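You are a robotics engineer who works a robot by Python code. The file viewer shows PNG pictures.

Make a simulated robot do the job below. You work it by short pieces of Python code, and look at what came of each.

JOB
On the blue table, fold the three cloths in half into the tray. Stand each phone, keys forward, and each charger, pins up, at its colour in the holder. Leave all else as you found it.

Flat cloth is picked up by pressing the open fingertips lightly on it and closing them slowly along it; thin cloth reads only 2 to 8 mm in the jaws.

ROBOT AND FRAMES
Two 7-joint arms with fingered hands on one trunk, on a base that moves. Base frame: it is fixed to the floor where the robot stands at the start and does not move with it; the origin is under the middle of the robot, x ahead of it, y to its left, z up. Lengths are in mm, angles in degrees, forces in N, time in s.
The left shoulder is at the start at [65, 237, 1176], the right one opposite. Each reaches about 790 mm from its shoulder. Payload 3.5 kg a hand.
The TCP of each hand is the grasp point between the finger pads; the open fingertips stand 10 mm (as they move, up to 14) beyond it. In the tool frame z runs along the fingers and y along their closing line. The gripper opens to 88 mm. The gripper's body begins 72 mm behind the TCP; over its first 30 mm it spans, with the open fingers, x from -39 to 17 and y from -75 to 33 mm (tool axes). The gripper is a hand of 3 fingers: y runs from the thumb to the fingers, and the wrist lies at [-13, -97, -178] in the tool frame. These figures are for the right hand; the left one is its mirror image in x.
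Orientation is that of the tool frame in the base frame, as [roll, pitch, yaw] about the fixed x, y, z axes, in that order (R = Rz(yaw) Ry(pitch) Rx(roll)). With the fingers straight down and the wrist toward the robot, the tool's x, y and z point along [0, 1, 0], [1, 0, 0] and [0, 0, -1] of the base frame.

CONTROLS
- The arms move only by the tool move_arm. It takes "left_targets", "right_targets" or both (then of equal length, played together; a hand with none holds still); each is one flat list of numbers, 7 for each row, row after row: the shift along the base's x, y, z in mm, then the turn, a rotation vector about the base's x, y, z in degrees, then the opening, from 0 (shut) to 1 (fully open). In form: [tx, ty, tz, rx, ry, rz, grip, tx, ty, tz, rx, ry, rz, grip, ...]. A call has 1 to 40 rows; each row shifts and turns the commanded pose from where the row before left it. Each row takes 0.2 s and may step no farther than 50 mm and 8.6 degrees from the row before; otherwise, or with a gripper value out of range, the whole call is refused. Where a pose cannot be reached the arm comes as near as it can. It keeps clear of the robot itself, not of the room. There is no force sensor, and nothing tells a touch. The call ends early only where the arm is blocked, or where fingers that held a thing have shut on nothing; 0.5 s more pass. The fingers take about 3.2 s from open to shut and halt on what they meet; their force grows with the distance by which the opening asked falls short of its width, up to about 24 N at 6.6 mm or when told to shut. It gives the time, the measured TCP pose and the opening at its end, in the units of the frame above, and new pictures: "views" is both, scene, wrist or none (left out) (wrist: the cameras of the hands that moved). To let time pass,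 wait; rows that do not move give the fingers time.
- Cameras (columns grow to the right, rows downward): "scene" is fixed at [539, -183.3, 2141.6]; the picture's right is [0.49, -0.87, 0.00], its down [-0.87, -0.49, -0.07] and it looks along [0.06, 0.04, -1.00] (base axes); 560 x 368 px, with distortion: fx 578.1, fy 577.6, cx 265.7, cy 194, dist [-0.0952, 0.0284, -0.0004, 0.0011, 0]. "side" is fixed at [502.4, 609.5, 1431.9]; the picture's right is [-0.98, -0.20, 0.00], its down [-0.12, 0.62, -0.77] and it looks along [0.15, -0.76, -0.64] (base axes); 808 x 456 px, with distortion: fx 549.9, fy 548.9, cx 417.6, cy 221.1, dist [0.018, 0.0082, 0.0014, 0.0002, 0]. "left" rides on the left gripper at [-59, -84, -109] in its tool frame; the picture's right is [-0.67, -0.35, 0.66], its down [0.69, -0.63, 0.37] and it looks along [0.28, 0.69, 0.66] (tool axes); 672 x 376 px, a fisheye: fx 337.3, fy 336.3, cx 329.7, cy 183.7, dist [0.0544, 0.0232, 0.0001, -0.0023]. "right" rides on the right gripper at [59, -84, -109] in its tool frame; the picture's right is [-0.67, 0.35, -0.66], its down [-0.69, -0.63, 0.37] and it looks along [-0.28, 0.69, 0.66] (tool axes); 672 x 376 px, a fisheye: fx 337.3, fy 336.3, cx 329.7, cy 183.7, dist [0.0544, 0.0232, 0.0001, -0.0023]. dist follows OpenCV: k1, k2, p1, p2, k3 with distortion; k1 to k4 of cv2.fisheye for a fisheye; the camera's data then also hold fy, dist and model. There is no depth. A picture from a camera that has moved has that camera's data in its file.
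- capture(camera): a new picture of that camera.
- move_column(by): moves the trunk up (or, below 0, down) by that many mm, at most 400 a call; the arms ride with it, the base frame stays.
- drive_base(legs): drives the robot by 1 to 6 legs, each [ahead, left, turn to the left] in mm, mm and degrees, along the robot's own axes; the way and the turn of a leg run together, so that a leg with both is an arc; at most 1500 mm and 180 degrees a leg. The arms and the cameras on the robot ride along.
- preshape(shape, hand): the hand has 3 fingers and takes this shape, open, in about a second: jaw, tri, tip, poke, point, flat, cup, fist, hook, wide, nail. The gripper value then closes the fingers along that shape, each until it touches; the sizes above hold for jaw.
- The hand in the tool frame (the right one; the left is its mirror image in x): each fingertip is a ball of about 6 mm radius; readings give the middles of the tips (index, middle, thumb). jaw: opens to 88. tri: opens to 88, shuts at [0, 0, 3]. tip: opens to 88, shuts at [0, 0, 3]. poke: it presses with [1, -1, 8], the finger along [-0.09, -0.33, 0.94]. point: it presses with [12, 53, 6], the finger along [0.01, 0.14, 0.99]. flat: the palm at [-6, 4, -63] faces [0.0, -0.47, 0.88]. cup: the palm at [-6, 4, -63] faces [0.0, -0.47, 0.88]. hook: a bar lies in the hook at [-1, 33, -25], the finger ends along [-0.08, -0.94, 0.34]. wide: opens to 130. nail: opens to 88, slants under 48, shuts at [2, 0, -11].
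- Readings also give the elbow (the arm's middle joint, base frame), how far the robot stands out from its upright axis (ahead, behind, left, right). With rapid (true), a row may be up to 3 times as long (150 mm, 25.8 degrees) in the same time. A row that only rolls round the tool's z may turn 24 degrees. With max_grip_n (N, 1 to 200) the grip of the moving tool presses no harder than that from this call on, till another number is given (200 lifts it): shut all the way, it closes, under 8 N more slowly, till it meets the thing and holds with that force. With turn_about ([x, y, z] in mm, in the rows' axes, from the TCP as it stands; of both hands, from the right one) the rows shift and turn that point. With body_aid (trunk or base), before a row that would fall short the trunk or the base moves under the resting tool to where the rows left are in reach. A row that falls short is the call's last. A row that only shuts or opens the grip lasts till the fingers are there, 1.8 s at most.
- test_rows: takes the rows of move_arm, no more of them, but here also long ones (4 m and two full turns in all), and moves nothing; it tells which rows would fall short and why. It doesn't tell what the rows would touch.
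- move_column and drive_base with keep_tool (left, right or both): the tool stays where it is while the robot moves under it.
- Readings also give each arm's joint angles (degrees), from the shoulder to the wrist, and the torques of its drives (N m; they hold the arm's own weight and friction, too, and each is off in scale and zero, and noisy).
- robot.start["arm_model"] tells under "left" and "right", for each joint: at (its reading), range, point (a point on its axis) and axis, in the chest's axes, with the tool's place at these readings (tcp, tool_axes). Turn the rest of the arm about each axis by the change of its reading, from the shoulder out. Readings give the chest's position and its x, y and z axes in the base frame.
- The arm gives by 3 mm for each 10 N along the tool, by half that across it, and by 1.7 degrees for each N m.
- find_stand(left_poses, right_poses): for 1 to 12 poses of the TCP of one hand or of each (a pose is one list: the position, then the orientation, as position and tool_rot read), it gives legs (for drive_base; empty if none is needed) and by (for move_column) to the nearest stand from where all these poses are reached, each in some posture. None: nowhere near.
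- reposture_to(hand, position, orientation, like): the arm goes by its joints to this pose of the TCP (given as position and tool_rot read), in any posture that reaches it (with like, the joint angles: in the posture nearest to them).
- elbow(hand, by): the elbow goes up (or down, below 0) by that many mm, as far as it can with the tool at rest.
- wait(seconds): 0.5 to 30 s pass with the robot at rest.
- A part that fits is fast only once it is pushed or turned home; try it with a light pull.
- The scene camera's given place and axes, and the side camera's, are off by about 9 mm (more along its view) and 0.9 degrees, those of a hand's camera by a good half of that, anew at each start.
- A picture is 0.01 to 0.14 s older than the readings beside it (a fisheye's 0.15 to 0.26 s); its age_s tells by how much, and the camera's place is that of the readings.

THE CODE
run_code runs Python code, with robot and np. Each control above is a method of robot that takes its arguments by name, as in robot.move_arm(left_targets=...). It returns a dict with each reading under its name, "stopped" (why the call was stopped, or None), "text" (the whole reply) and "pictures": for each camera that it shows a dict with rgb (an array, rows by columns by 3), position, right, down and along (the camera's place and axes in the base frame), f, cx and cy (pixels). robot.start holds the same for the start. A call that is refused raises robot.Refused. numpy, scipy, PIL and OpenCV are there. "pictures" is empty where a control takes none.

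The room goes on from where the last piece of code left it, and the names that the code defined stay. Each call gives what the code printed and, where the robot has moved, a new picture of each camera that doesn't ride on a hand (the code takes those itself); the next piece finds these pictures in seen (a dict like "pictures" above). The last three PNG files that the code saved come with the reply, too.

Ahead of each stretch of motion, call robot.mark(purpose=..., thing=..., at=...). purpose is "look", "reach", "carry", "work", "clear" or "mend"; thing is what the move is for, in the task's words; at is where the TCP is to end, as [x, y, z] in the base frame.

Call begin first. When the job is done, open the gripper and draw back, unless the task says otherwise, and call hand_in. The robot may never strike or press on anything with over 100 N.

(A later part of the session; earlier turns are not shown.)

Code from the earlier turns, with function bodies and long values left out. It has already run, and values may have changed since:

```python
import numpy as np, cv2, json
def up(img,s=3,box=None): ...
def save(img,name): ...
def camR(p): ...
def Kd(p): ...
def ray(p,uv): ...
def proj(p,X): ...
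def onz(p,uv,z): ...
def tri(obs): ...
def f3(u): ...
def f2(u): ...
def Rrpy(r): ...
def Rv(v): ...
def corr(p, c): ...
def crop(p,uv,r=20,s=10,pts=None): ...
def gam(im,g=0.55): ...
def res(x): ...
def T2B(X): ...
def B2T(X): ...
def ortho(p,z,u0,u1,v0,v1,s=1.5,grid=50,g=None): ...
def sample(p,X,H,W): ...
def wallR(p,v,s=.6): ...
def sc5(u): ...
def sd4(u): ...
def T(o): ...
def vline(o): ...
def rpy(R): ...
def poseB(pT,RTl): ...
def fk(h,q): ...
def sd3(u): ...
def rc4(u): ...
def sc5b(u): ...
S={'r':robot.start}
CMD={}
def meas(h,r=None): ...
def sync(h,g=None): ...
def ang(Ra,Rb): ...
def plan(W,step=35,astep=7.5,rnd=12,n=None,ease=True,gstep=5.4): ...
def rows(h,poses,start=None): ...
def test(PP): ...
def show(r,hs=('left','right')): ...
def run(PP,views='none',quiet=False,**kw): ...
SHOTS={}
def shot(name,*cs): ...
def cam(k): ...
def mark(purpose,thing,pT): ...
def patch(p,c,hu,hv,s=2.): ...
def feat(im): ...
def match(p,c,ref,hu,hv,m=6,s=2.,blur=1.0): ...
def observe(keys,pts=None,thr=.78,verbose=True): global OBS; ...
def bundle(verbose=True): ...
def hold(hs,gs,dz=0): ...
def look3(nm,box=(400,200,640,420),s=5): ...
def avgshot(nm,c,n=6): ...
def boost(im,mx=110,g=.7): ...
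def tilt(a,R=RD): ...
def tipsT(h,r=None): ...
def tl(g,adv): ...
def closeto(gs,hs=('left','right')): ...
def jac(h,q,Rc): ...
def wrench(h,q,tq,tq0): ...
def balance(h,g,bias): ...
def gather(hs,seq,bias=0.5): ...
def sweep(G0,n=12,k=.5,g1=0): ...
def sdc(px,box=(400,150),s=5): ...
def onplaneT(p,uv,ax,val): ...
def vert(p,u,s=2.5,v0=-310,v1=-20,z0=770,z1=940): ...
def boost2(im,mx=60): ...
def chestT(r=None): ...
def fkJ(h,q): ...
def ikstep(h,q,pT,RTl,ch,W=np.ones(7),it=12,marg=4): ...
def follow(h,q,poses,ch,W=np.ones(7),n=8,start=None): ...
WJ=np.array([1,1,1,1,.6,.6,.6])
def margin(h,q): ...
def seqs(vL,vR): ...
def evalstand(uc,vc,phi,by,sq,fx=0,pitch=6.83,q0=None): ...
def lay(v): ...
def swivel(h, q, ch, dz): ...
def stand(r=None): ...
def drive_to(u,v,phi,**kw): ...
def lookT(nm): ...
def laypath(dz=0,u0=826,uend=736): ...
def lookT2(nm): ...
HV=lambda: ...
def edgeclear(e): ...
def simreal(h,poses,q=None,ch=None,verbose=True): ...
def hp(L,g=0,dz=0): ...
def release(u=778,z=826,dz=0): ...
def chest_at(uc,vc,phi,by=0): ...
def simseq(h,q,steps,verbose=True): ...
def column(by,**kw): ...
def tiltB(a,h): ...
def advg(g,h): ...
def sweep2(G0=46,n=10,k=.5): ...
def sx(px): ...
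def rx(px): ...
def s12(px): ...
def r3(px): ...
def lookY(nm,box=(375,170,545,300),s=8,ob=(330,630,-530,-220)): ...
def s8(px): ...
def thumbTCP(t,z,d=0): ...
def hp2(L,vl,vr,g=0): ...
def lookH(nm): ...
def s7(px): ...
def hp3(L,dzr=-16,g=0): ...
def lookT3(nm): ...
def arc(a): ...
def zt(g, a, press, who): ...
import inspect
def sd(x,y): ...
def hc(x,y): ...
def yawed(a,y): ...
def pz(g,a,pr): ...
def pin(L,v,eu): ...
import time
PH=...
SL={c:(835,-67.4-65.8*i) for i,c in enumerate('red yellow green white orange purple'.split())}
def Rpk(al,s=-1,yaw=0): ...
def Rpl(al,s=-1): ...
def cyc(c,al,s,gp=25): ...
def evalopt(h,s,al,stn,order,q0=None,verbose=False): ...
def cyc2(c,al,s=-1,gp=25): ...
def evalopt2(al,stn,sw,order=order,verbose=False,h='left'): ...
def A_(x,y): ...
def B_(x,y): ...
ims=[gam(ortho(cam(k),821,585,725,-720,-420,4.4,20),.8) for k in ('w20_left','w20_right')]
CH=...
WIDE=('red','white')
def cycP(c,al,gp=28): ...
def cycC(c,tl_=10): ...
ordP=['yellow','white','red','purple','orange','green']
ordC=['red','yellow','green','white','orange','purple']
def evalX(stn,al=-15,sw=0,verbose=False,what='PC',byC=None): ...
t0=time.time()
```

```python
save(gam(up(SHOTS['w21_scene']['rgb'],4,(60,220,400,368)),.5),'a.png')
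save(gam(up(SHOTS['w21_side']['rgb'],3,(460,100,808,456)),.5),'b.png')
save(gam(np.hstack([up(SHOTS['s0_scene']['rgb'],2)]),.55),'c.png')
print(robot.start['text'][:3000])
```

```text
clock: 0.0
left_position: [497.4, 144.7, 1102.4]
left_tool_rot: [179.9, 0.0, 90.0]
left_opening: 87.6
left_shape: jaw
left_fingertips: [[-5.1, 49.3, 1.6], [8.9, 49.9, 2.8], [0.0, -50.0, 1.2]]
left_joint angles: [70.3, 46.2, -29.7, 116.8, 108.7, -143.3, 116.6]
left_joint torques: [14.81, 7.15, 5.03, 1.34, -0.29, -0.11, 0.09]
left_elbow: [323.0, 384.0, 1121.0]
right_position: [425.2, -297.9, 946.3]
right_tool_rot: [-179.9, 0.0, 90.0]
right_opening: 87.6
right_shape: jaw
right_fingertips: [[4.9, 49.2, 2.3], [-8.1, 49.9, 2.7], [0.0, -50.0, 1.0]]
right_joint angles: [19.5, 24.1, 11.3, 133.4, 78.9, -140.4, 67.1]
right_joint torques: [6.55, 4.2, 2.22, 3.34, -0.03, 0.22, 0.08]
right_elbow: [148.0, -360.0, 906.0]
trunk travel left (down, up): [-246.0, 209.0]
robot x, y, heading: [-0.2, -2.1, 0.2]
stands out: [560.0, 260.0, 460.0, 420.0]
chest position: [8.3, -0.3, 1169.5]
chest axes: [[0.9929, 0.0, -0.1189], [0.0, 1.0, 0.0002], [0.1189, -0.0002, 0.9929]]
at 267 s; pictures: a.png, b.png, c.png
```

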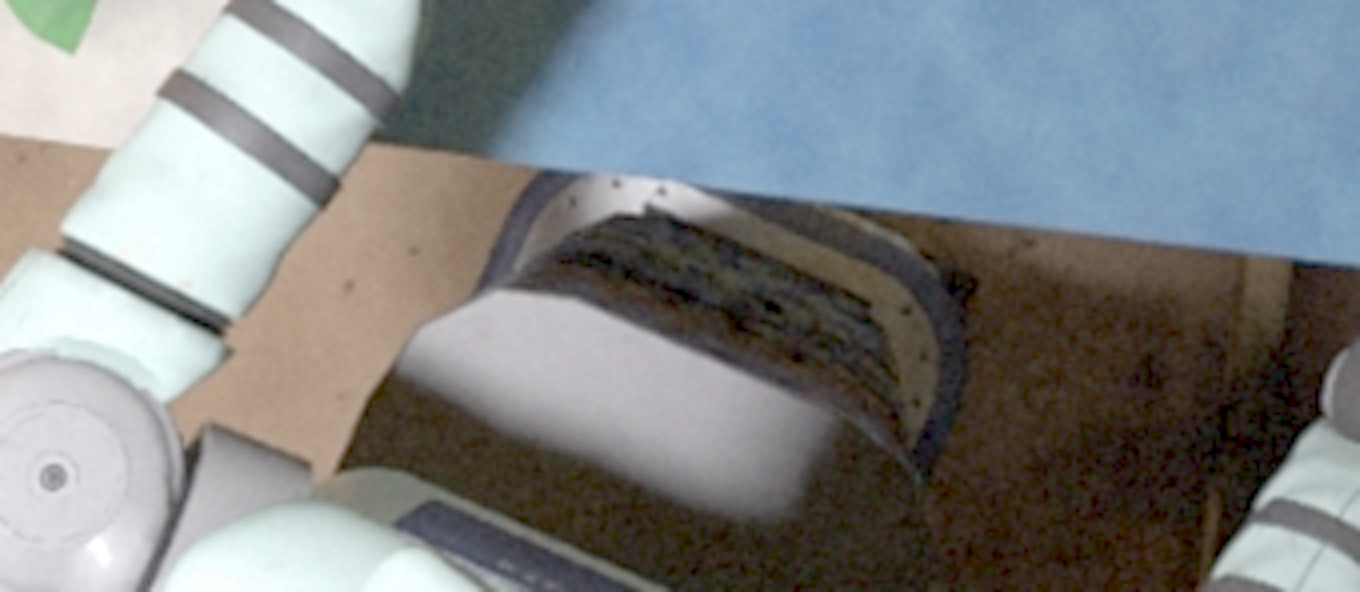

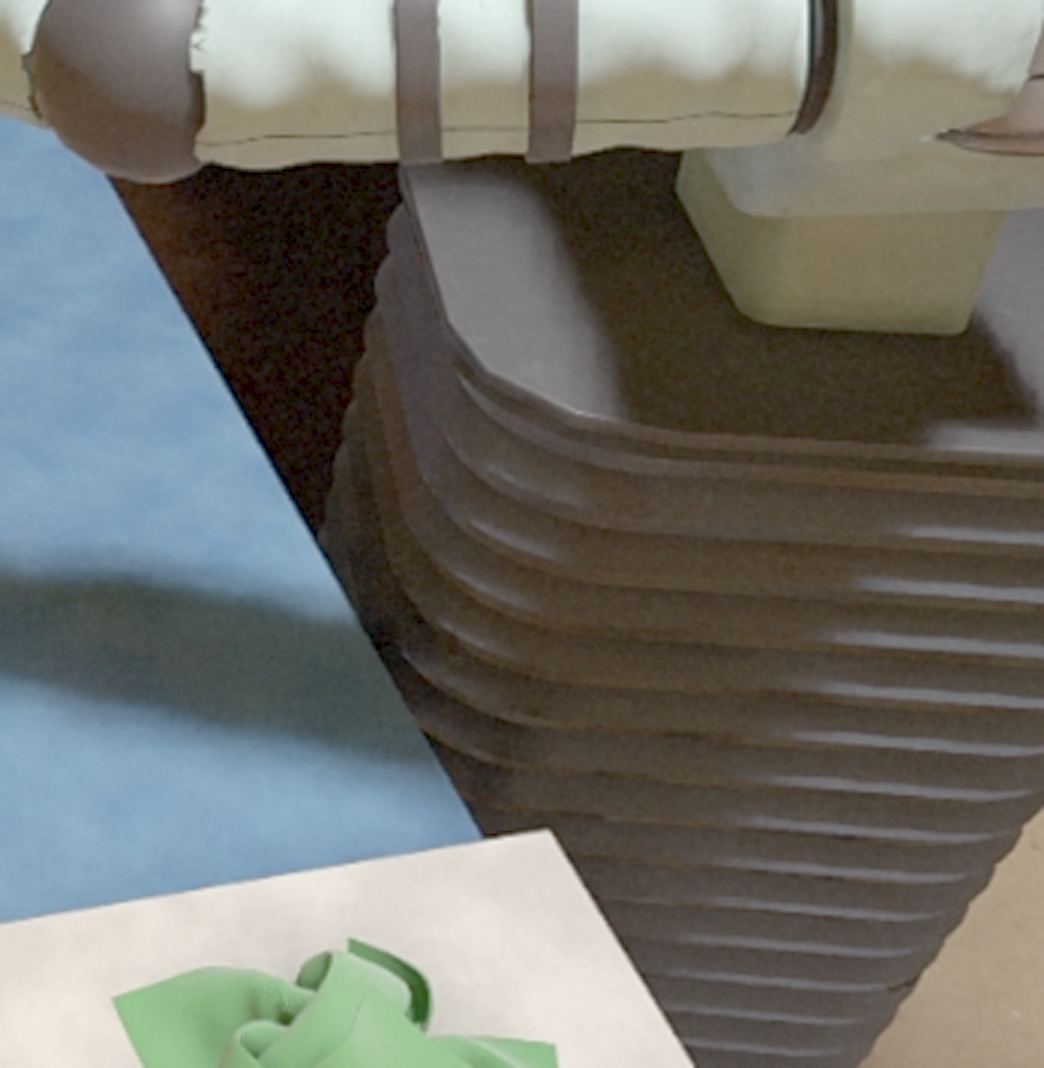

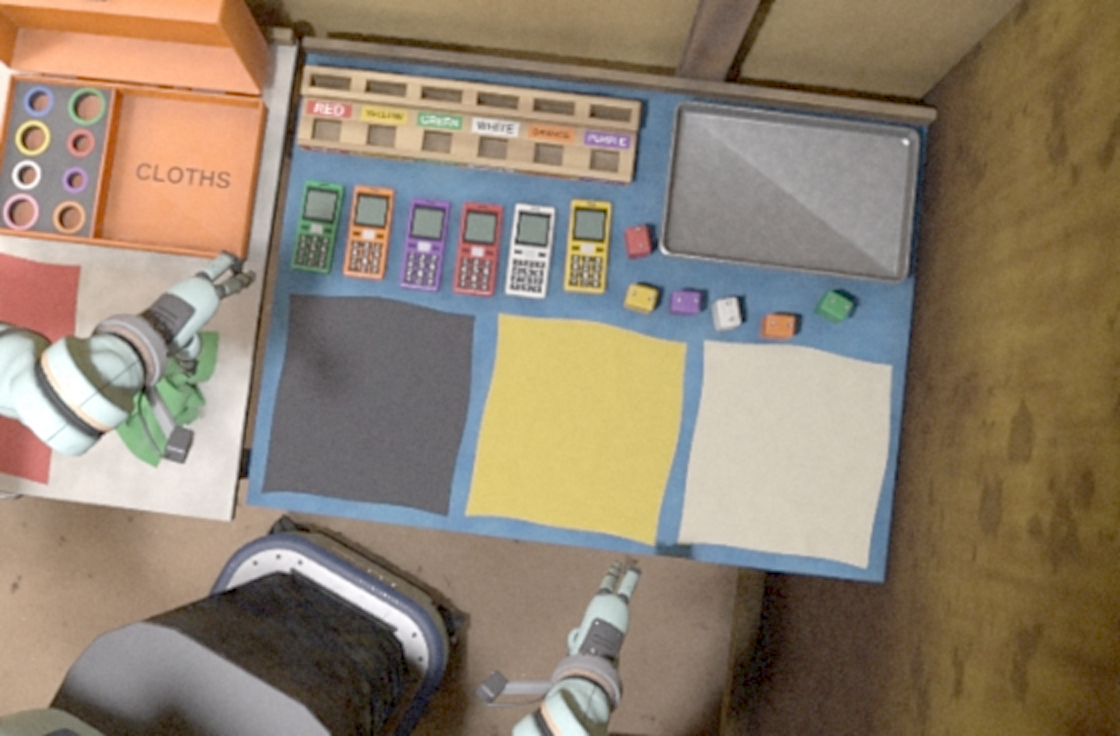

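```python
sc,si=cam('w21_scene'),cam('w21_side')
def a_(x,y): return ((x+.5)/4-.5+60,(y+.5)/4-.5+220)
def b_(x,y): return ((x+.5)/3-.5+460,(y+.5)/3-.5+100)
for s_,c_ in (((447,325),(575,297)),((500,380),(490,289)),((600,420),(415,325))):
    print(T([(si,b_(*s_)),(sc,a_(*c_))]))
u0,v0,ph=73.6,-265.3,-16.9
for z in (900,):
  pts=np.array([Rv([0,0,-ph])@(onplaneT(sc,a_(*c_),2,z)-[u0,v0,0]) for c_ in [(340,470),(415,325),(490,289),(575,297),(810,400),(885,440),(920,485)]]);print(pts.round())
for z in (300,):
  print(np.array([Rv([0,0,-ph])@(onplaneT(sc,a_(*c_),2,z)-[u0,v0,0]) for c_ in [(550,250),(645,208),(870,305)]]).round())
for phi in (-17,0,15,30,35): print(phi,max((Rv([0,0,phi])@p)[0] for p in pts))
```

```text
(array([ 274.01, -241.42,  909.18]), [array([0.2, 0. ]), array([ 0.1, -0.1])])
(array([ 270.91, -195.1 ,  909.38]), [array([-1.2, -0.1]), array([-0.5,  0.6])])
(array([ 244.5 , -156.26,  912.25]), [array([-3.9, -0.3]), array([-1.6,  1.9])])
[[  47.  160.  900.]
 [ 134.  154.  900.]
 [ 168.  125.  900.]
 [ 183.   82.  900.]
 [ 184.  -55.  900.]
 [ 181.  -99.  900.]
 [ 166. -126.  900.]]
[[119. 154. 300.]
 [180.  99. 300.]
 [182. -95. 300.]]
-17 199.06916617993105
0 183.96091294941365
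15 200.2263773797139
30 207.01518134915594
35 208.49351117547388
at 267 s; pictures: none, as the robot has not moved
```

```python
sc0=cam('s0_scene')
for z in (60,150,250):
    print(z,np.array([onz(sc0,[hc(*p)],z)[0] for p in [(285,519),(272,527),(463,620),(447,607),(320,543),(400,585),(250,545),(215,590),(447,655)]]).round()[:,:2].tolist())
save(gam(up(SHOTS['s0_scene']['rgb'],8,(90,240,250,368)),.45),'a.png')
save(gam(up(SHOTS['w21_scene']['rgb'],8,(280,260,440,368)),.35),'b.png')
print([onplaneT(sc,a_(*p),2,0).round() for p in [(1243,375),(1290,380)]],[onplaneT(sc,a_(*p),0,355).round() for p in [(1243,262),(1290,265),(1243,375)]])
r=robot.find_stand(right_poses=[[*map(float,T2B(p)),*map(float,rpy(R))] for p,R in [((691,-69,791),Rpk(-15,1)),((835,-67,868),Rpl(-15,1)),((704,-390,791),Rpk(-15,1))]]) if False else None
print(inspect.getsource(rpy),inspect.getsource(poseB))
```

```text
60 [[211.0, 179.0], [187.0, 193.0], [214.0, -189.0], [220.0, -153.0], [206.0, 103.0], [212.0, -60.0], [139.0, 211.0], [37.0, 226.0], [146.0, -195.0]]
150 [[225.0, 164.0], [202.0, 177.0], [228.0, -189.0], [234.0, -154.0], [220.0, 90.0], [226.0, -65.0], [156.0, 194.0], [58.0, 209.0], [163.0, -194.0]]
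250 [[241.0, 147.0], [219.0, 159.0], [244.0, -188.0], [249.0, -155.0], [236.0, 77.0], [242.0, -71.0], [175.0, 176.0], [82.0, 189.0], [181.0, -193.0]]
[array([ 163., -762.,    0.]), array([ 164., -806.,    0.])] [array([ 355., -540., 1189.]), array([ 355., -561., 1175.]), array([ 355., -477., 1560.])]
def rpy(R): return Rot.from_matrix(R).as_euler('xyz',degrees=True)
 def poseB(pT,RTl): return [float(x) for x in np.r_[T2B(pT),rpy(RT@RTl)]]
at 267 s; pictures: a.png, b.png
```

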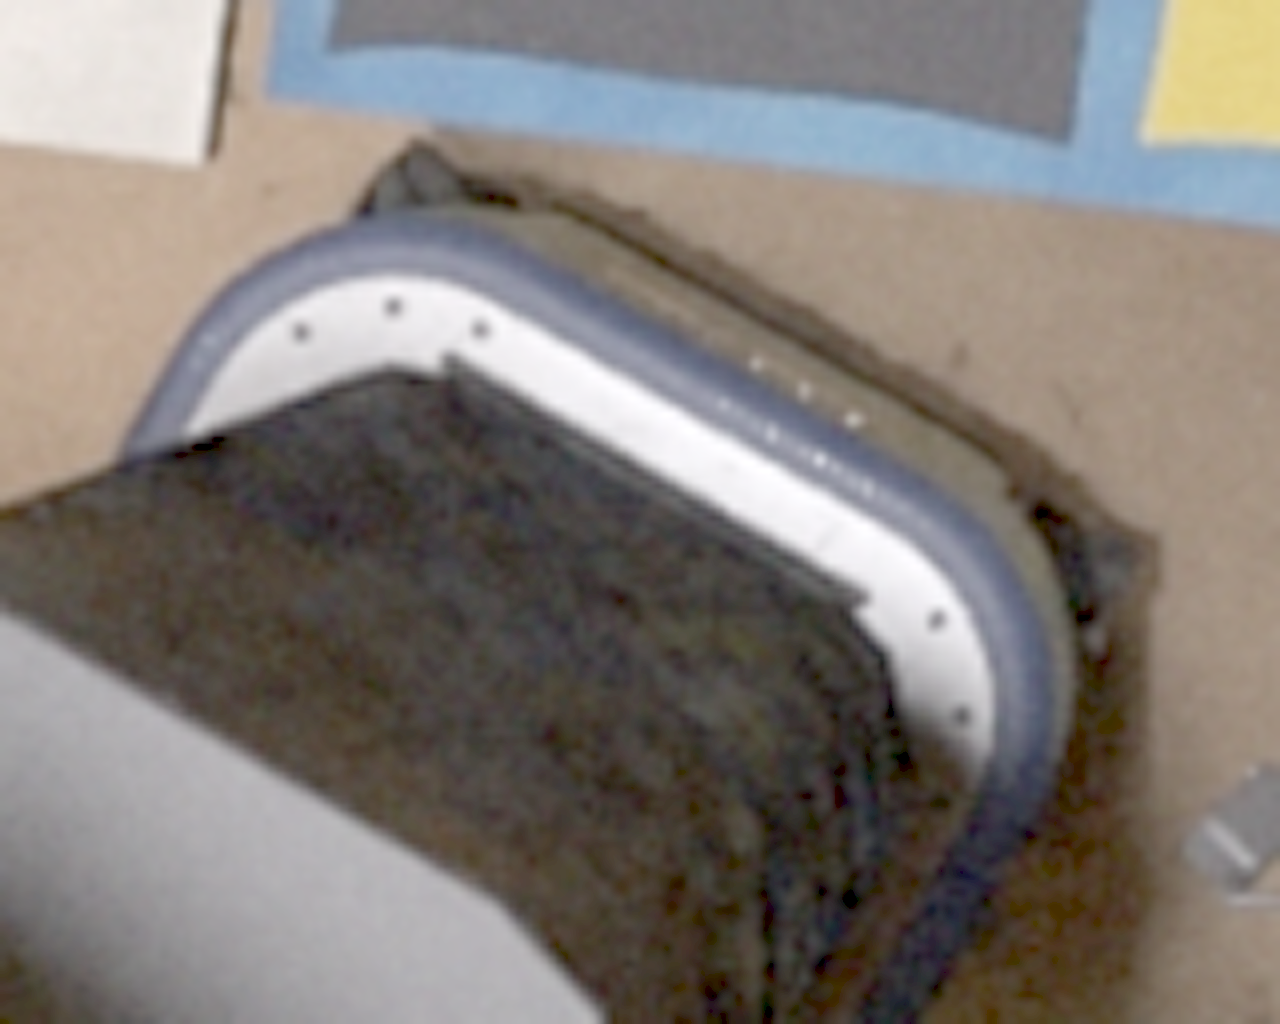

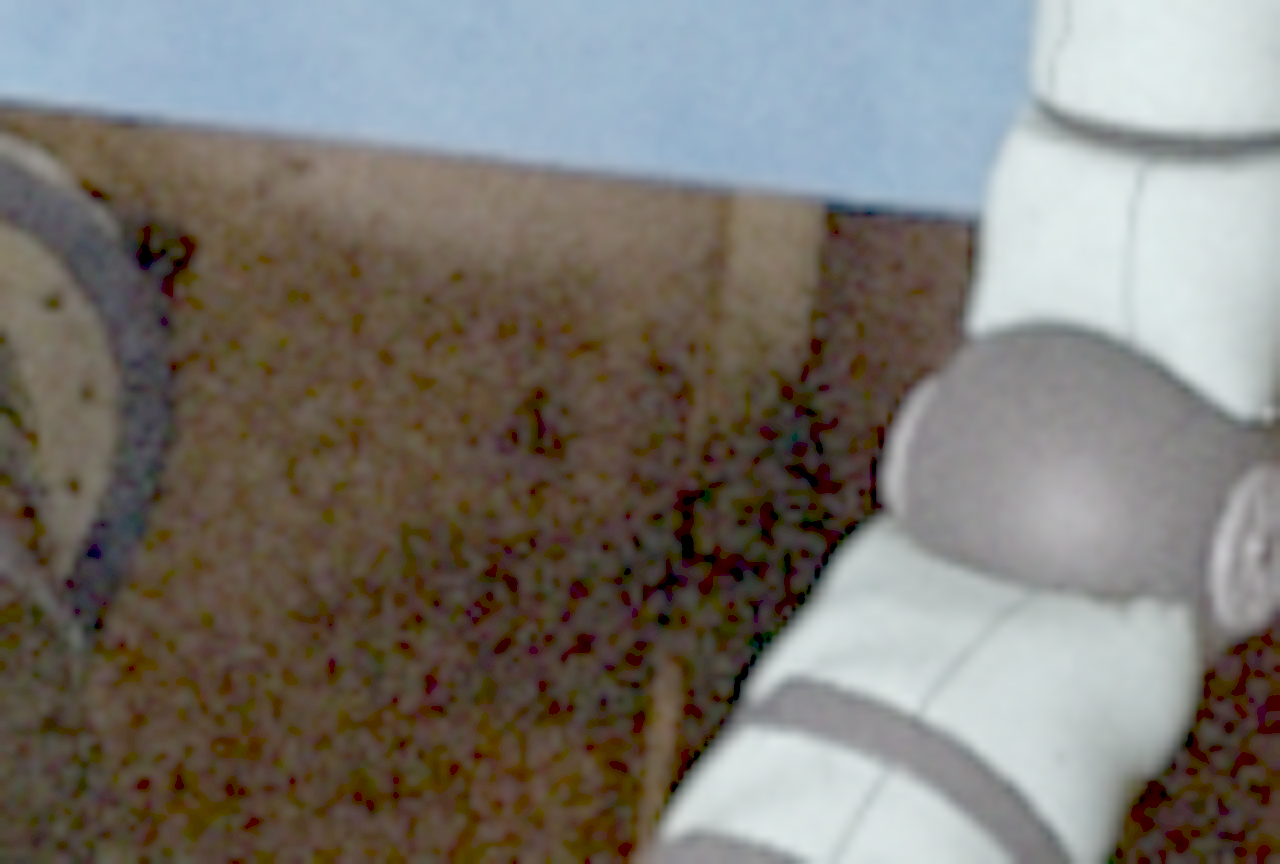

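```python
def basepoly():
    P=[]
    for cx,cy,a0 in ((118,115,0),(-170,135,90),(-170,-135,180),(118,-115,270)):
        rr=110 if cx>0 else 90
        P+=[(cx+rr*np.cos(np.radians(a)),cy+rr*np.sin(np.radians(a))) for a in np.linspace(a0,a0+90,8)]
    P=np.array(P);P=np.vstack([np.linspace(P[i],P[(i+1)%len(P)],6) for i in range(len(P))]+[[(211,185),(211,-185),(-211,185),(-211,-185)]]);return P
BP=basepoly()
def clearance(u,v,ph):
    Q=BP@Rv([0,0,ph])[:2,:2].T+[u,v]
    rack=np.hypot(np.maximum(Q[:,0]+45,0),np.maximum(Q[:,1]+510,0)).min()
    leg=np.hypot(np.maximum(355-Q[:,0],0),np.maximum(np.abs(Q[:,1]+85)-30,0)).min();return round(rack),round(leg)
s0_=(73.6,-265.3,-16.9);s1_=(88,-188,29)
print([clearance(*(np.array(s0_)*(1-t)+np.array(s1_)*t)) for t in np.linspace(0,1,9)])
qR=np.array(S['r']['right_joint angles']);qL=np.array(S['r']['left_joint angles'])
A0=s0_+(-128,);A1=s0_+(4,);B1=s1_+(4,)
pk=(655,-560,950);Rk=Rv([0,0,20])@tilt(10)
o=simseq('right',qR,[(A0,(CMD['right'][0],CMD['right'][1])),(A1,(CMD['right'][0]+[0,0,132],CMD['right'][1],0)),(A1,(pk,Rk)),(B1,(pk,Rk,0))]+[(B1,p) for c in ordP for p in cycP(c,-15)[1:4:2]])
Rp_=Rv([0,0,-17])@tilt(12);pp=np.array([73.6,-265.3,0])+Rv([0,0,-16.9])@np.array([470,200,1040])
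o=simseq('left',qL,[(A0,(CMD['left'][0],CMD['left'][1])),(A1,(CMD['left'][0]+[0,0,132],CMD['left'][1],0)),(A1,(pp,Rp_)),(B1,None)])
```

```text
[(45, 43), (50, 37), (51, 42), (48, 49), (42, 58), (36, 63), (34, 60), (35, 52), (41, 41)]
   r [ 714. -643.  884.] e 0 d 473 m 59 el [ 322. -711.  904.] edge 123 q [ 68.  38. -19.  85.  62. -83.  40.]
   r [ 714. -643. 1016.] e 0 d 529 m 54 el [ 301. -670. 1076.] edge 296 q [ 66.  31. -23.  64.  60. -71.  28.]
   r [ 655. -560.  950.] e 0 d 493 m 53 el [ 271. -673. 1027.] edge 253 q [ 56.  30. -26.  78.  72. -75.  17.]
   r [ 655. -560.  950.] e 0 d 391 m 36 el [ 265. -648. 1035.] edge 262 q [-27.  53.  47. 108.  92. -72.  11.]
   r [ 704. -390.  791.] e 0 d 564 m 36 el [ 482. -499. 1022.] edge 241 q [  32.   53.   -8.   45.  128. -110.  -46.]
   r [ 825. -133.  918.] e 0 d 471 m 45 el [ 422. -387.  922.] edge 141 q [ 29.  22.  -0.  85.  35. -33. -76.]
   r [ 690. -323.  791.] e 0 d 542 m 43 el [ 471. -486.  997.] edge 216 q [  30.   48.   -6.   58.  121. -106.  -35.]
   r [ 825. -265.  918.] e 0 d 452 m 46 el [ 387. -434.  908.] edge 127 q [  18.   23.   19.   91.   66.  -44. -103.]
   r [ 686. -262.  791.] e 0 d 536 m 52 el [ 472. -448.  978.] edge 197 q [  33.   40.   -2.   61.  112. -108.  -29.]
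   r [825. -67. 918.] e 0 d 493 m 40 el [ 435. -342.  932.] edge 151 q [ 36.  17.  -5.  78.  22. -31. -67.]
   r [ 684. -198.  791.] e 0 d 538 m 52 el [ 471. -390.  963.] edge 182 q [  38.   29.    5.   59.  100. -112.  -24.]
   r [ 825. -396.  918.] e 0 d 467 m 43 el [ 386. -427.  906.] edge 125 q [  20.   20.   47.   87.   86.  -70. -120.]
   r [ 691. -131.  791.] e 0 d 557 m 43 el [ 481. -329.  976.] edge 195 q [  46.   20.   10.   50.   88. -109.  -27.]
   r [ 825. -331.  918.] e 0 d 455 m 44 el [ 379. -433.  903.] edge 122 q [  18.   21.   32.   90.   78.  -56. -114.]
   r [691. -69. 791.] e 0 d 574 m 36 el [ 488. -279. 1002.] edge 221 q [  55.   14.   13.   38.   76. -102.  -32.]
   r [ 825. -199.  918.] e 0 d 457 m 49 el [ 408. -427.  918.] edge 137 q [ 22.  26.   6.  90.  49. -35. -87.]
   l [ 714. -471.  886.] e 0 d 495 m 42 el [ 536. -181.  970.] edge 189 q [  92.   19.  -54.   77.   59. -120.  118.]
   l [ 714. -471. 1018.] e 0 d 544 m 36 el [ 475. -189. 1144.] edge 363 q [ 88.  13. -60.  57.  55. -99. 107.]
   l [ 581. -211. 1040.] e 0 d 279 m 9 el [ 443.  116. 1114.] edge 333 q [  54.   65.  -35.  135.   77. -110.  104.]
   l [ 402.  215. 1040.] e 0 d 279 m 9 el [  72.  343. 1114.] edge 422 q [  54.   65.  -35.  135.   77. -110.  104.]
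at 267 s; pictures: none, as the robot has not moved
```

```python
s1_=(88,-177,29)
print([clearance(*(np.array(s0_)*(1-t)+np.array(s1_)*t)) for t in np.linspace(0,1,9)])
mark('reach','yellow phone',(716,-391,791))
column(132)
pp=np.array([73.6,-265.3,0])+Rv([0,0,-16.9])@np.array([520,230,985])
P=plan({'left':[(pp,Rv([0,0,-17])@tilt(15),40)],'right':[(pk,Rk,44)]},step=40)
test(P)
o=simreal('left',P['left'][1::3]);o=simreal('right',P['right'][1::3])
```

```text
[(45, 43), (51, 37), (53, 42), (52, 49), (47, 56), (43, 60), (42, 59), (44, 50), (52, 36)]
column None [  82.33 -265.22 1177.7 ] [(array([ 714.47, -470.25, 1015.  ]), array([ 430.  , -221.06, 1075.  ])), (array([ 715.92, -643.53, 1012.6 ]), array([ 298.76, -666.96, 1076.  ]))]
TEST 9 rows: ['every row is in reach']
   l [ 702. -425. 1010.] e 0 d 503 m 24 el [ 429. -185. 1029.] edge 248 q [  64.    1.  -21.   74.   21. -108.   81.]
   l [ 671. -315.  998.] e 0 d 406 m 33 el [ 405. -101.  961.] edge 180 q [  46.   10.  -15.  104.   31. -114.   69.]
   l [ 642. -210.  986.] e 0 d 335 m 22 el [369. -13. 930.] edge 149 q [  31.   20.   -5.  122.   46. -114.   59.]
   r [ 706. -630. 1002.] e 0 d 523 m 53 el [ 295. -668. 1066.] edge 288 q [ 63.  30. -22.  66.  61. -71.  25.]
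   r [ 681. -596.  977.] e 0 d 507 m 53 el [ 282. -670. 1046.] edge 269 q [ 59.  30. -23.  73.  66. -73.  21.]
   r [ 658. -564.  953.] e 0 d 495 m 53 el [ 271. -670. 1030.] edge 256 q [ 56.  30. -25.  77.  71. -74.  17.]
at 269 s; pictures: scene, side
```

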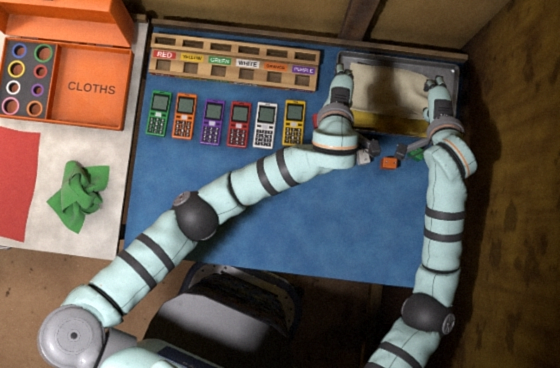

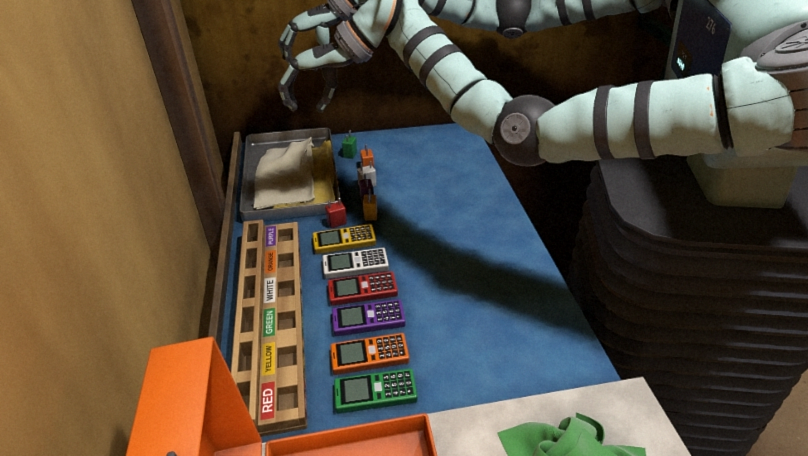

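```python
pp[2]=1015
P=plan({'left':[(pp,Rv([0,0,-17])@tilt(15),40)],'right':[(pk,Rk,44)]},step=40)
r=run(P)
shot('p1','right')
if not r['stopped']:
    r=drive_to(*s1_,keep_tool='right')
    shot('p2','right');avgshot('p2','side',6);avgshot('p2','scene',6)
    save(gam(np.vstack([up(SHOTS['p1_right']['rgb'],2),up(SHOTS['p2_right']['rgb'],2)]),.8),'a.png')
    save(gam(up(SHOTS['p2_side']['rgb'],7,(215,100,395,235)),.7),'b.png')
```

```text
left at [ 637.66 -196.5  1016.8 ] err [-0.34 -0.1   1.8 ] rot [-0.12 -0.07 -0.1 ] open 39.8 elbow [400.52  42.75 970.9 ] q [35.0, 34.4, -8.6, 125.3, 59.4, -116.4, 71.4]
   tips [[-5.2, 26.1, 3.2], [9.8, 25.0, 2.8], [0.1, -26.8, 2.2]] tq [12.37, 6.94, 3.03, 4.12, -0.21, 0.18, 0.1]
right at [ 653.98 -559.41  952.4 ] err [-1.02  0.59  2.4 ] rot [ 0.35 -0.09 -0.  ] open 42.2 elbow [ 266.75 -670.91 1029.  ] q [55.1, 30.3, -24.8, 79.1, 72.0, -75.2, 17.3]
   tips [[5.1, 27.0, 3.3], [-9.2, 28.3, 2.0], [0.1, -28.0, 1.3]] tq [13.8, 4.31, 4.17, 4.0, 0.1, 0.51, 0.09]
t 272.0 chest [  81.76 -263.46 1177.3 ] travel [-254.0, 201.0]
stand [  88.7 -231.1    0. ] [620.0, 260.0, 460.0, 540.0]
STOPPED stopped in leg 1: the robot was blocked (the scanner: something stands in the base's way); the commanded pose is now the measured one
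left at [ 608.21   -5.97 1016.5 ] err [0. 0. 0.] rot [0. 0. 0.] open 39.8 elbow [311.45 153.72 971.  ] q [35.0, 34.4, -8.7, 125.2, 59.3, -116.2, 71.3]
   tips [[-5.2, 26.1, 3.2], [9.8, 25.0, 2.8], [0.1, -26.8, 2.2]] tq [11.88, 7.67, 3.32, 3.53, -0.2, 0.2, 0.07]
right at [ 654.46 -559.82  951.9 ] err [0. 0. 0.] rot [0. 0. 0.] open 42.4 elbow [ 275.64 -696.31 1025.  ] q [30.6, 53.7, -8.5, 99.1, 78.4, -74.8, 23.8]
   tips [[5.1, 27.0, 3.3], [-9.2, 28.3, 2.0], [0.1, -28.0, 1.3]] tq [9.46, 8.07, 5.17, 2.96, 0.07, 0.45, 0.06]
t 277.3 chest [  95.35 -231.75 1177.1 ] travel [-253.0, 201.0]
at 277 s; pictures: scene, side, a.png, b.png
```

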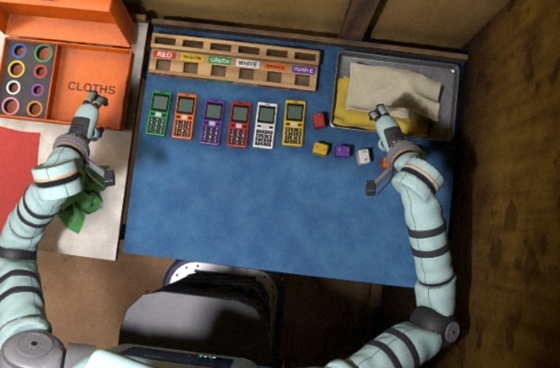

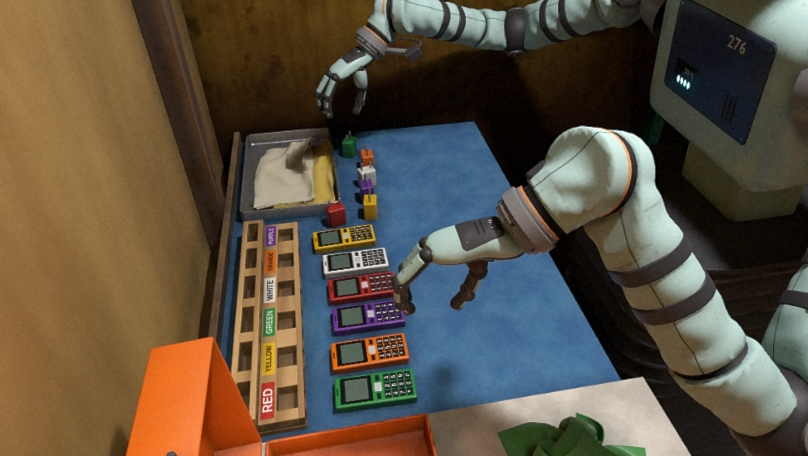

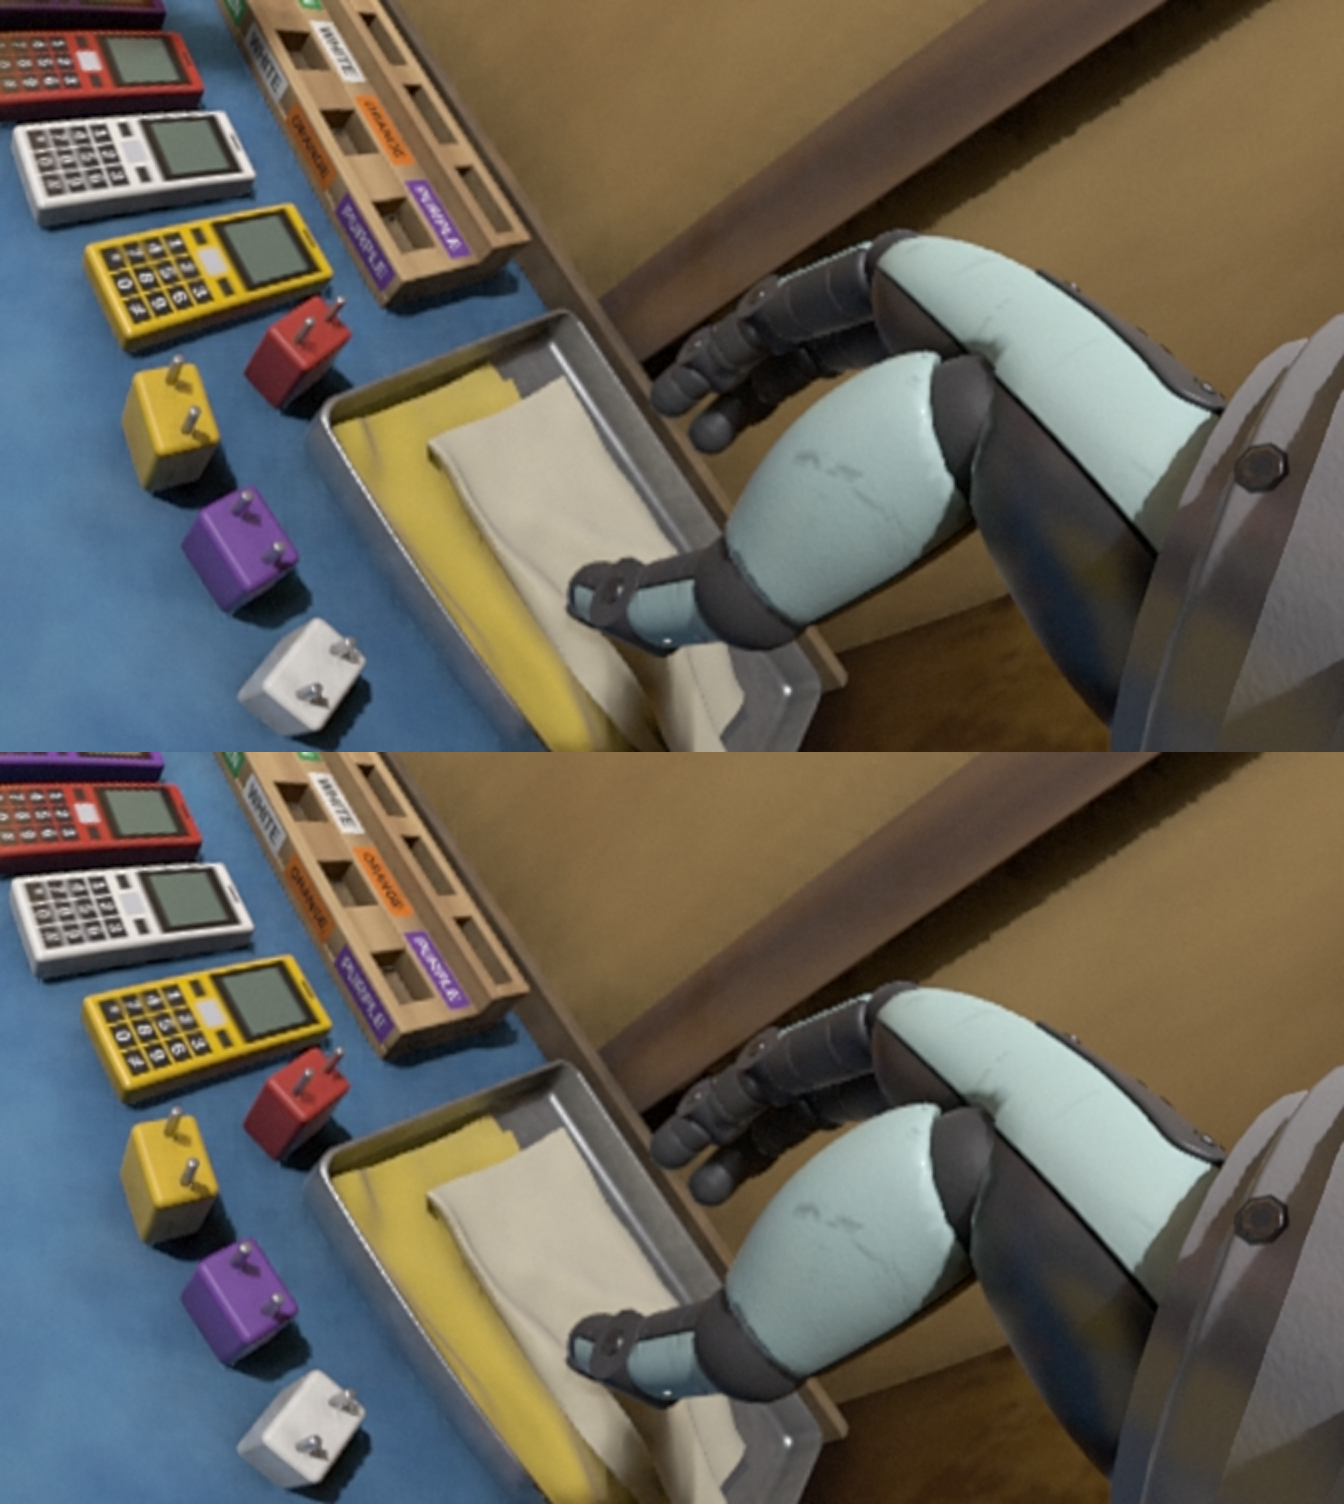

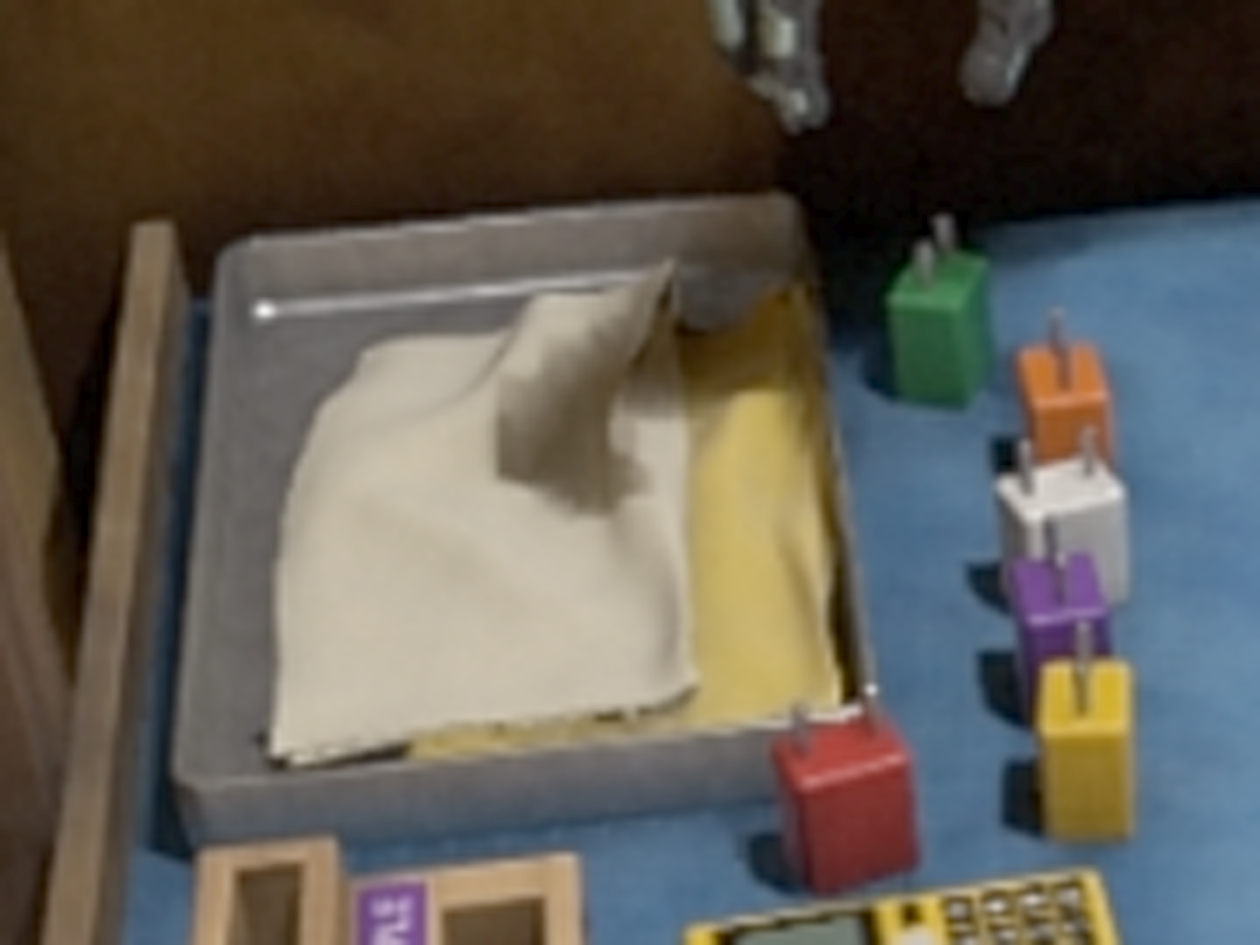

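```python
print(S['r']['text'][:300])
si,sc=cam('p2_side'),cam('p2_scene')
def s7(x,y): return ((x+.5)/7-.5+215,(y+.5)/7-.5+100)
for v in (-705,-715,-725): print(onplaneT(si,s7(668,258),1,v).round(),onplaneT(si,s7(540,293),1,v).round(),onplaneT(si,s7(368,348),1,v).round())
save(gam(ortho(sc,800,660,900,-800,-440,3.2,20),.8),'c.png')
save(gam(up(SHOTS['w23_right']['rgb'],5,(200,200,420,376)),.7),'a.png')
save(gam(up(SHOTS['w23_left']['rgb'],5,(480,0,672,150)),.7),'b.png')
```

```text
clock: 277.3
left_position: [563.4, 229.2, 1016.5]
left_tool_rot: [164.9, 0.1, 112.4]
left_opening: 39.8
left_shape: jaw
left_fingertips: [[-5.2, 26.1, 3.2], [9.8, 25.0, 2.8], [0.1, -26.8, 2.2]]
left_joint angles: [35.0, 34.4, -8.7, 125.2, 59.3, -116.2, 71.3]
left_joint torques: [11.88, 7.67, 3.32, 
[ 724. -705.  821.] [ 764. -705.  812.] [ 818. -705.  799.]
[ 724. -715.  815.] [ 764. -715.  807.] [ 819. -715.  793.]
[ 724. -725.  809.] [ 765. -725.  801.] [ 820. -725.  787.]
at 277 s; pictures: c.png, a.png, b.png
```

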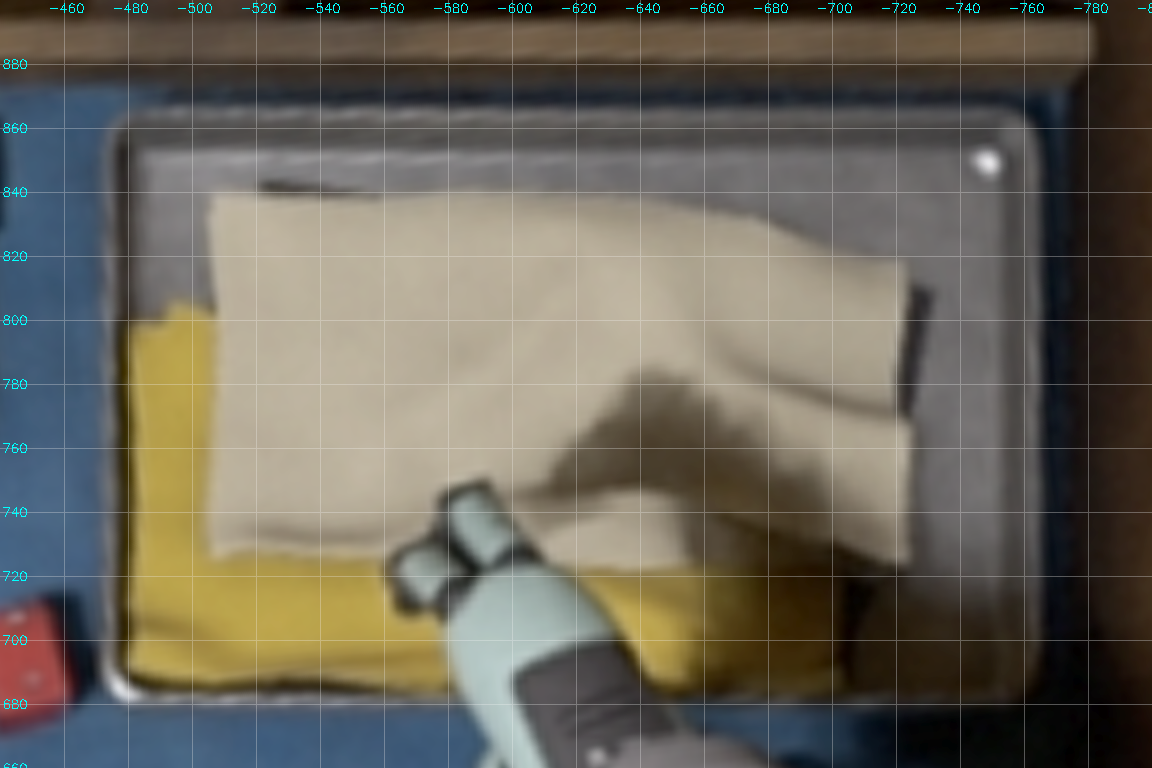

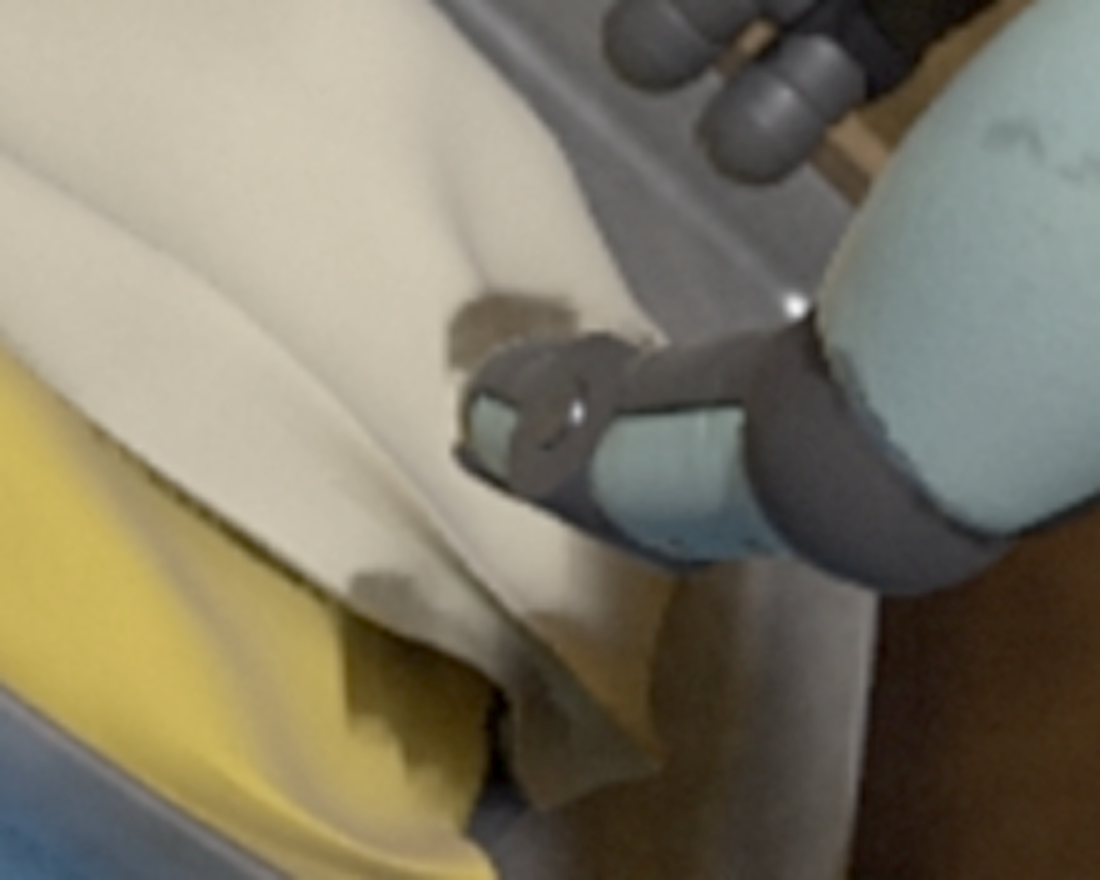

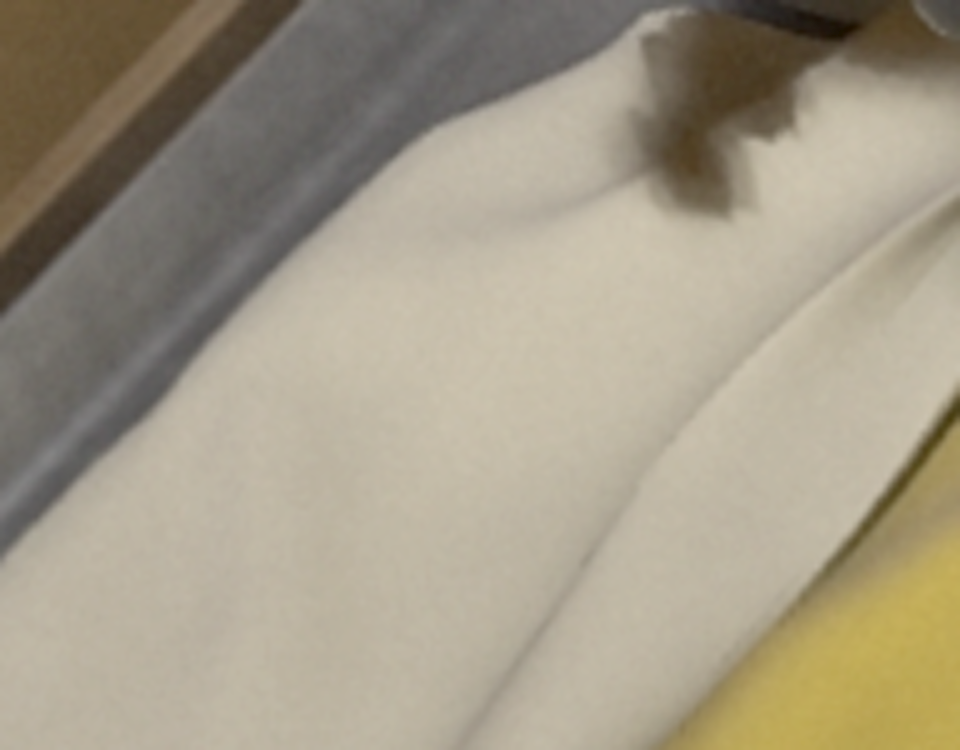

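```python
poses=[poseB((691,-69,791),Rpk(-15,1)),poseB((691,-69,850),Rpk(-15,1)),poseB((835,-67,868),Rpl(-15,1)),poseB((716,-390,791),Rpk(-15,1)),poseB((835,-396,868),Rpl(-15,1)),poseB((780,-67,817),Rpk(10,1)),poseB((643,-680,813),Rv([0,0,-22])@tilt(10))]
r=robot.find_stand(right_poses=poses);print(r['text'][:800])
def evalS(stn,al=-15):
    q=np.array(S['r']['right_joint angles']);u,v,ph=stand()
    o=simseq('right',q,[((u,v,ph,8),(pk,Rk)),(stn,(pk,Rk,0))]+[(stn,p) for c in ordP for p in cycP(c,al)[1:5]],verbose=False)[2:]
    return [round(max(x[1] for x in o)),round(max(np.linalg.norm(x[2][5]-x[2][1]) for x in o)),round(min(margin('right',x[0]) for x in o)),round(min(edgeclear(x[2][3]) for x in o))]
for stn in [(72,-200,30,8),(72,-200,30,-20),(72,-215,35,8),(80,-225,35,8),(80,-230,30,-15),(85,-230,25,-30),(88,-231,15,-70),(88,-231,0,-128)]:
    print(stn,clearance(*stn[:3]),evalS(stn))
```

```text
legs: [[0.0, 75.0, 0.0], [0.0, 0.0, 30.0]]
by: -200.0
(72, -200, 30, 8) (25, 60) [0, 590, 13, 139]
(72, -200, 30, -20) (25, 60) [0, 571, 25, 98]
(72, -215, 35, 8) (13, 62) [0, 578, 29, 133]
(80, -225, 35, 8) (10, 60) [0, 575, 29, 132]
(80, -230, 30, -15) (2, 69) [0, 578, 28, 113]
(85, -230, 25, -30) (3, 67) [0, 582, 27, 100]
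(88, -231, 15, -70) (15, 63) [2, 590, 11, 63]
(88, -231, 0, -128) (54, 39) [25, 590, 4, 25]
at 277 s; pictures: scene, side
```

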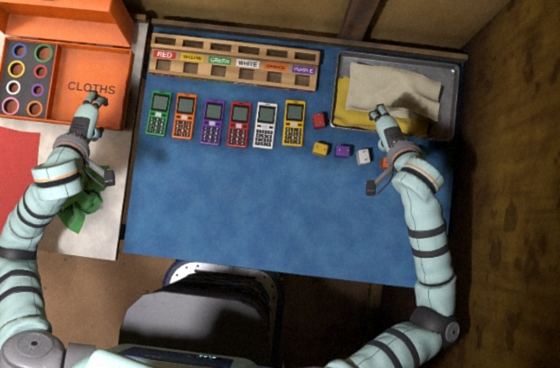

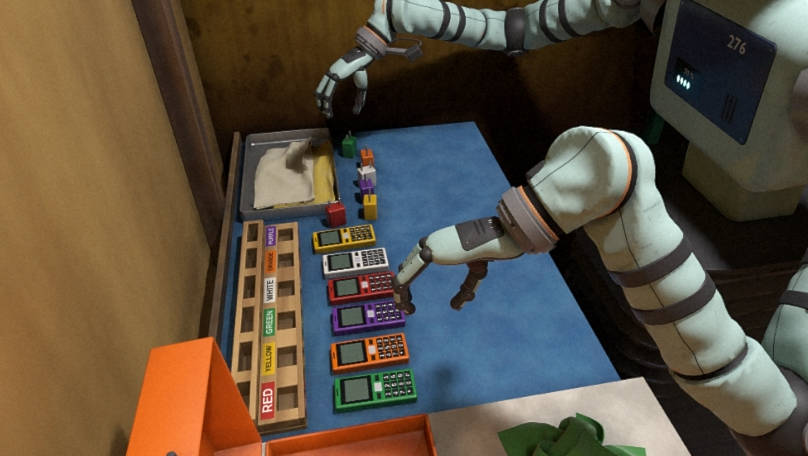

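```python
for stn in [(74,-172,32,8),(74,-172,32,-15),(74,-172,36,8),(76,-165,36,8),(76,-165,40,8),(80,-160,30,0),(80,-160,34,8)]:
    print(stn,clearance(*stn[:3]),evalS(stn),evalS(stn,-10))
for tgt in [(74,-168,35)]:
    print([clearance(*(np.array([88.7,-231,0])*(1-t)+np.array([74,-180,3])*t)) for t in np.linspace(0,1,5)])
    print([clearance(*(np.array([74,-180,3])*(1-t)+np.array(tgt)*t)) for t in np.linspace(0,1,9)])
```

```text
(74, -172, 32, 8) (51, 43) [0, 576, 28, 126] [0, 562, 28, 123]
(74, -172, 32, -15) (51, 43) [0, 563, 24, 99] [0, 549, 28, 97]
(74, -172, 36, 8) (53, 33) [0, 570, 26, 120] [0, 556, 29, 117]
(76, -165, 36, 8) (60, 28) [0, 570, 26, 117] [0, 556, 29, 116]
(76, -165, 40, 8) (64, 21) [0, 565, 17, 113] [0, 552, 20, 110]
(80, -160, 30, 0) (65, 37) [0, 574, 26, 117] [0, 560, 30, 114]
(80, -160, 34, 8) (65, 25) [0, 571, 26, 118] [0, 557, 28, 116]
[(54, 38), (65, 43), (75, 49), (86, 52), (96, 57)]
[(96, 57), (87, 59), (78, 62), (70, 60), (64, 58), (58, 54), (54, 49), (54, 44), (56, 33)]
at 277 s; pictures: none, as the robot has not moved
```

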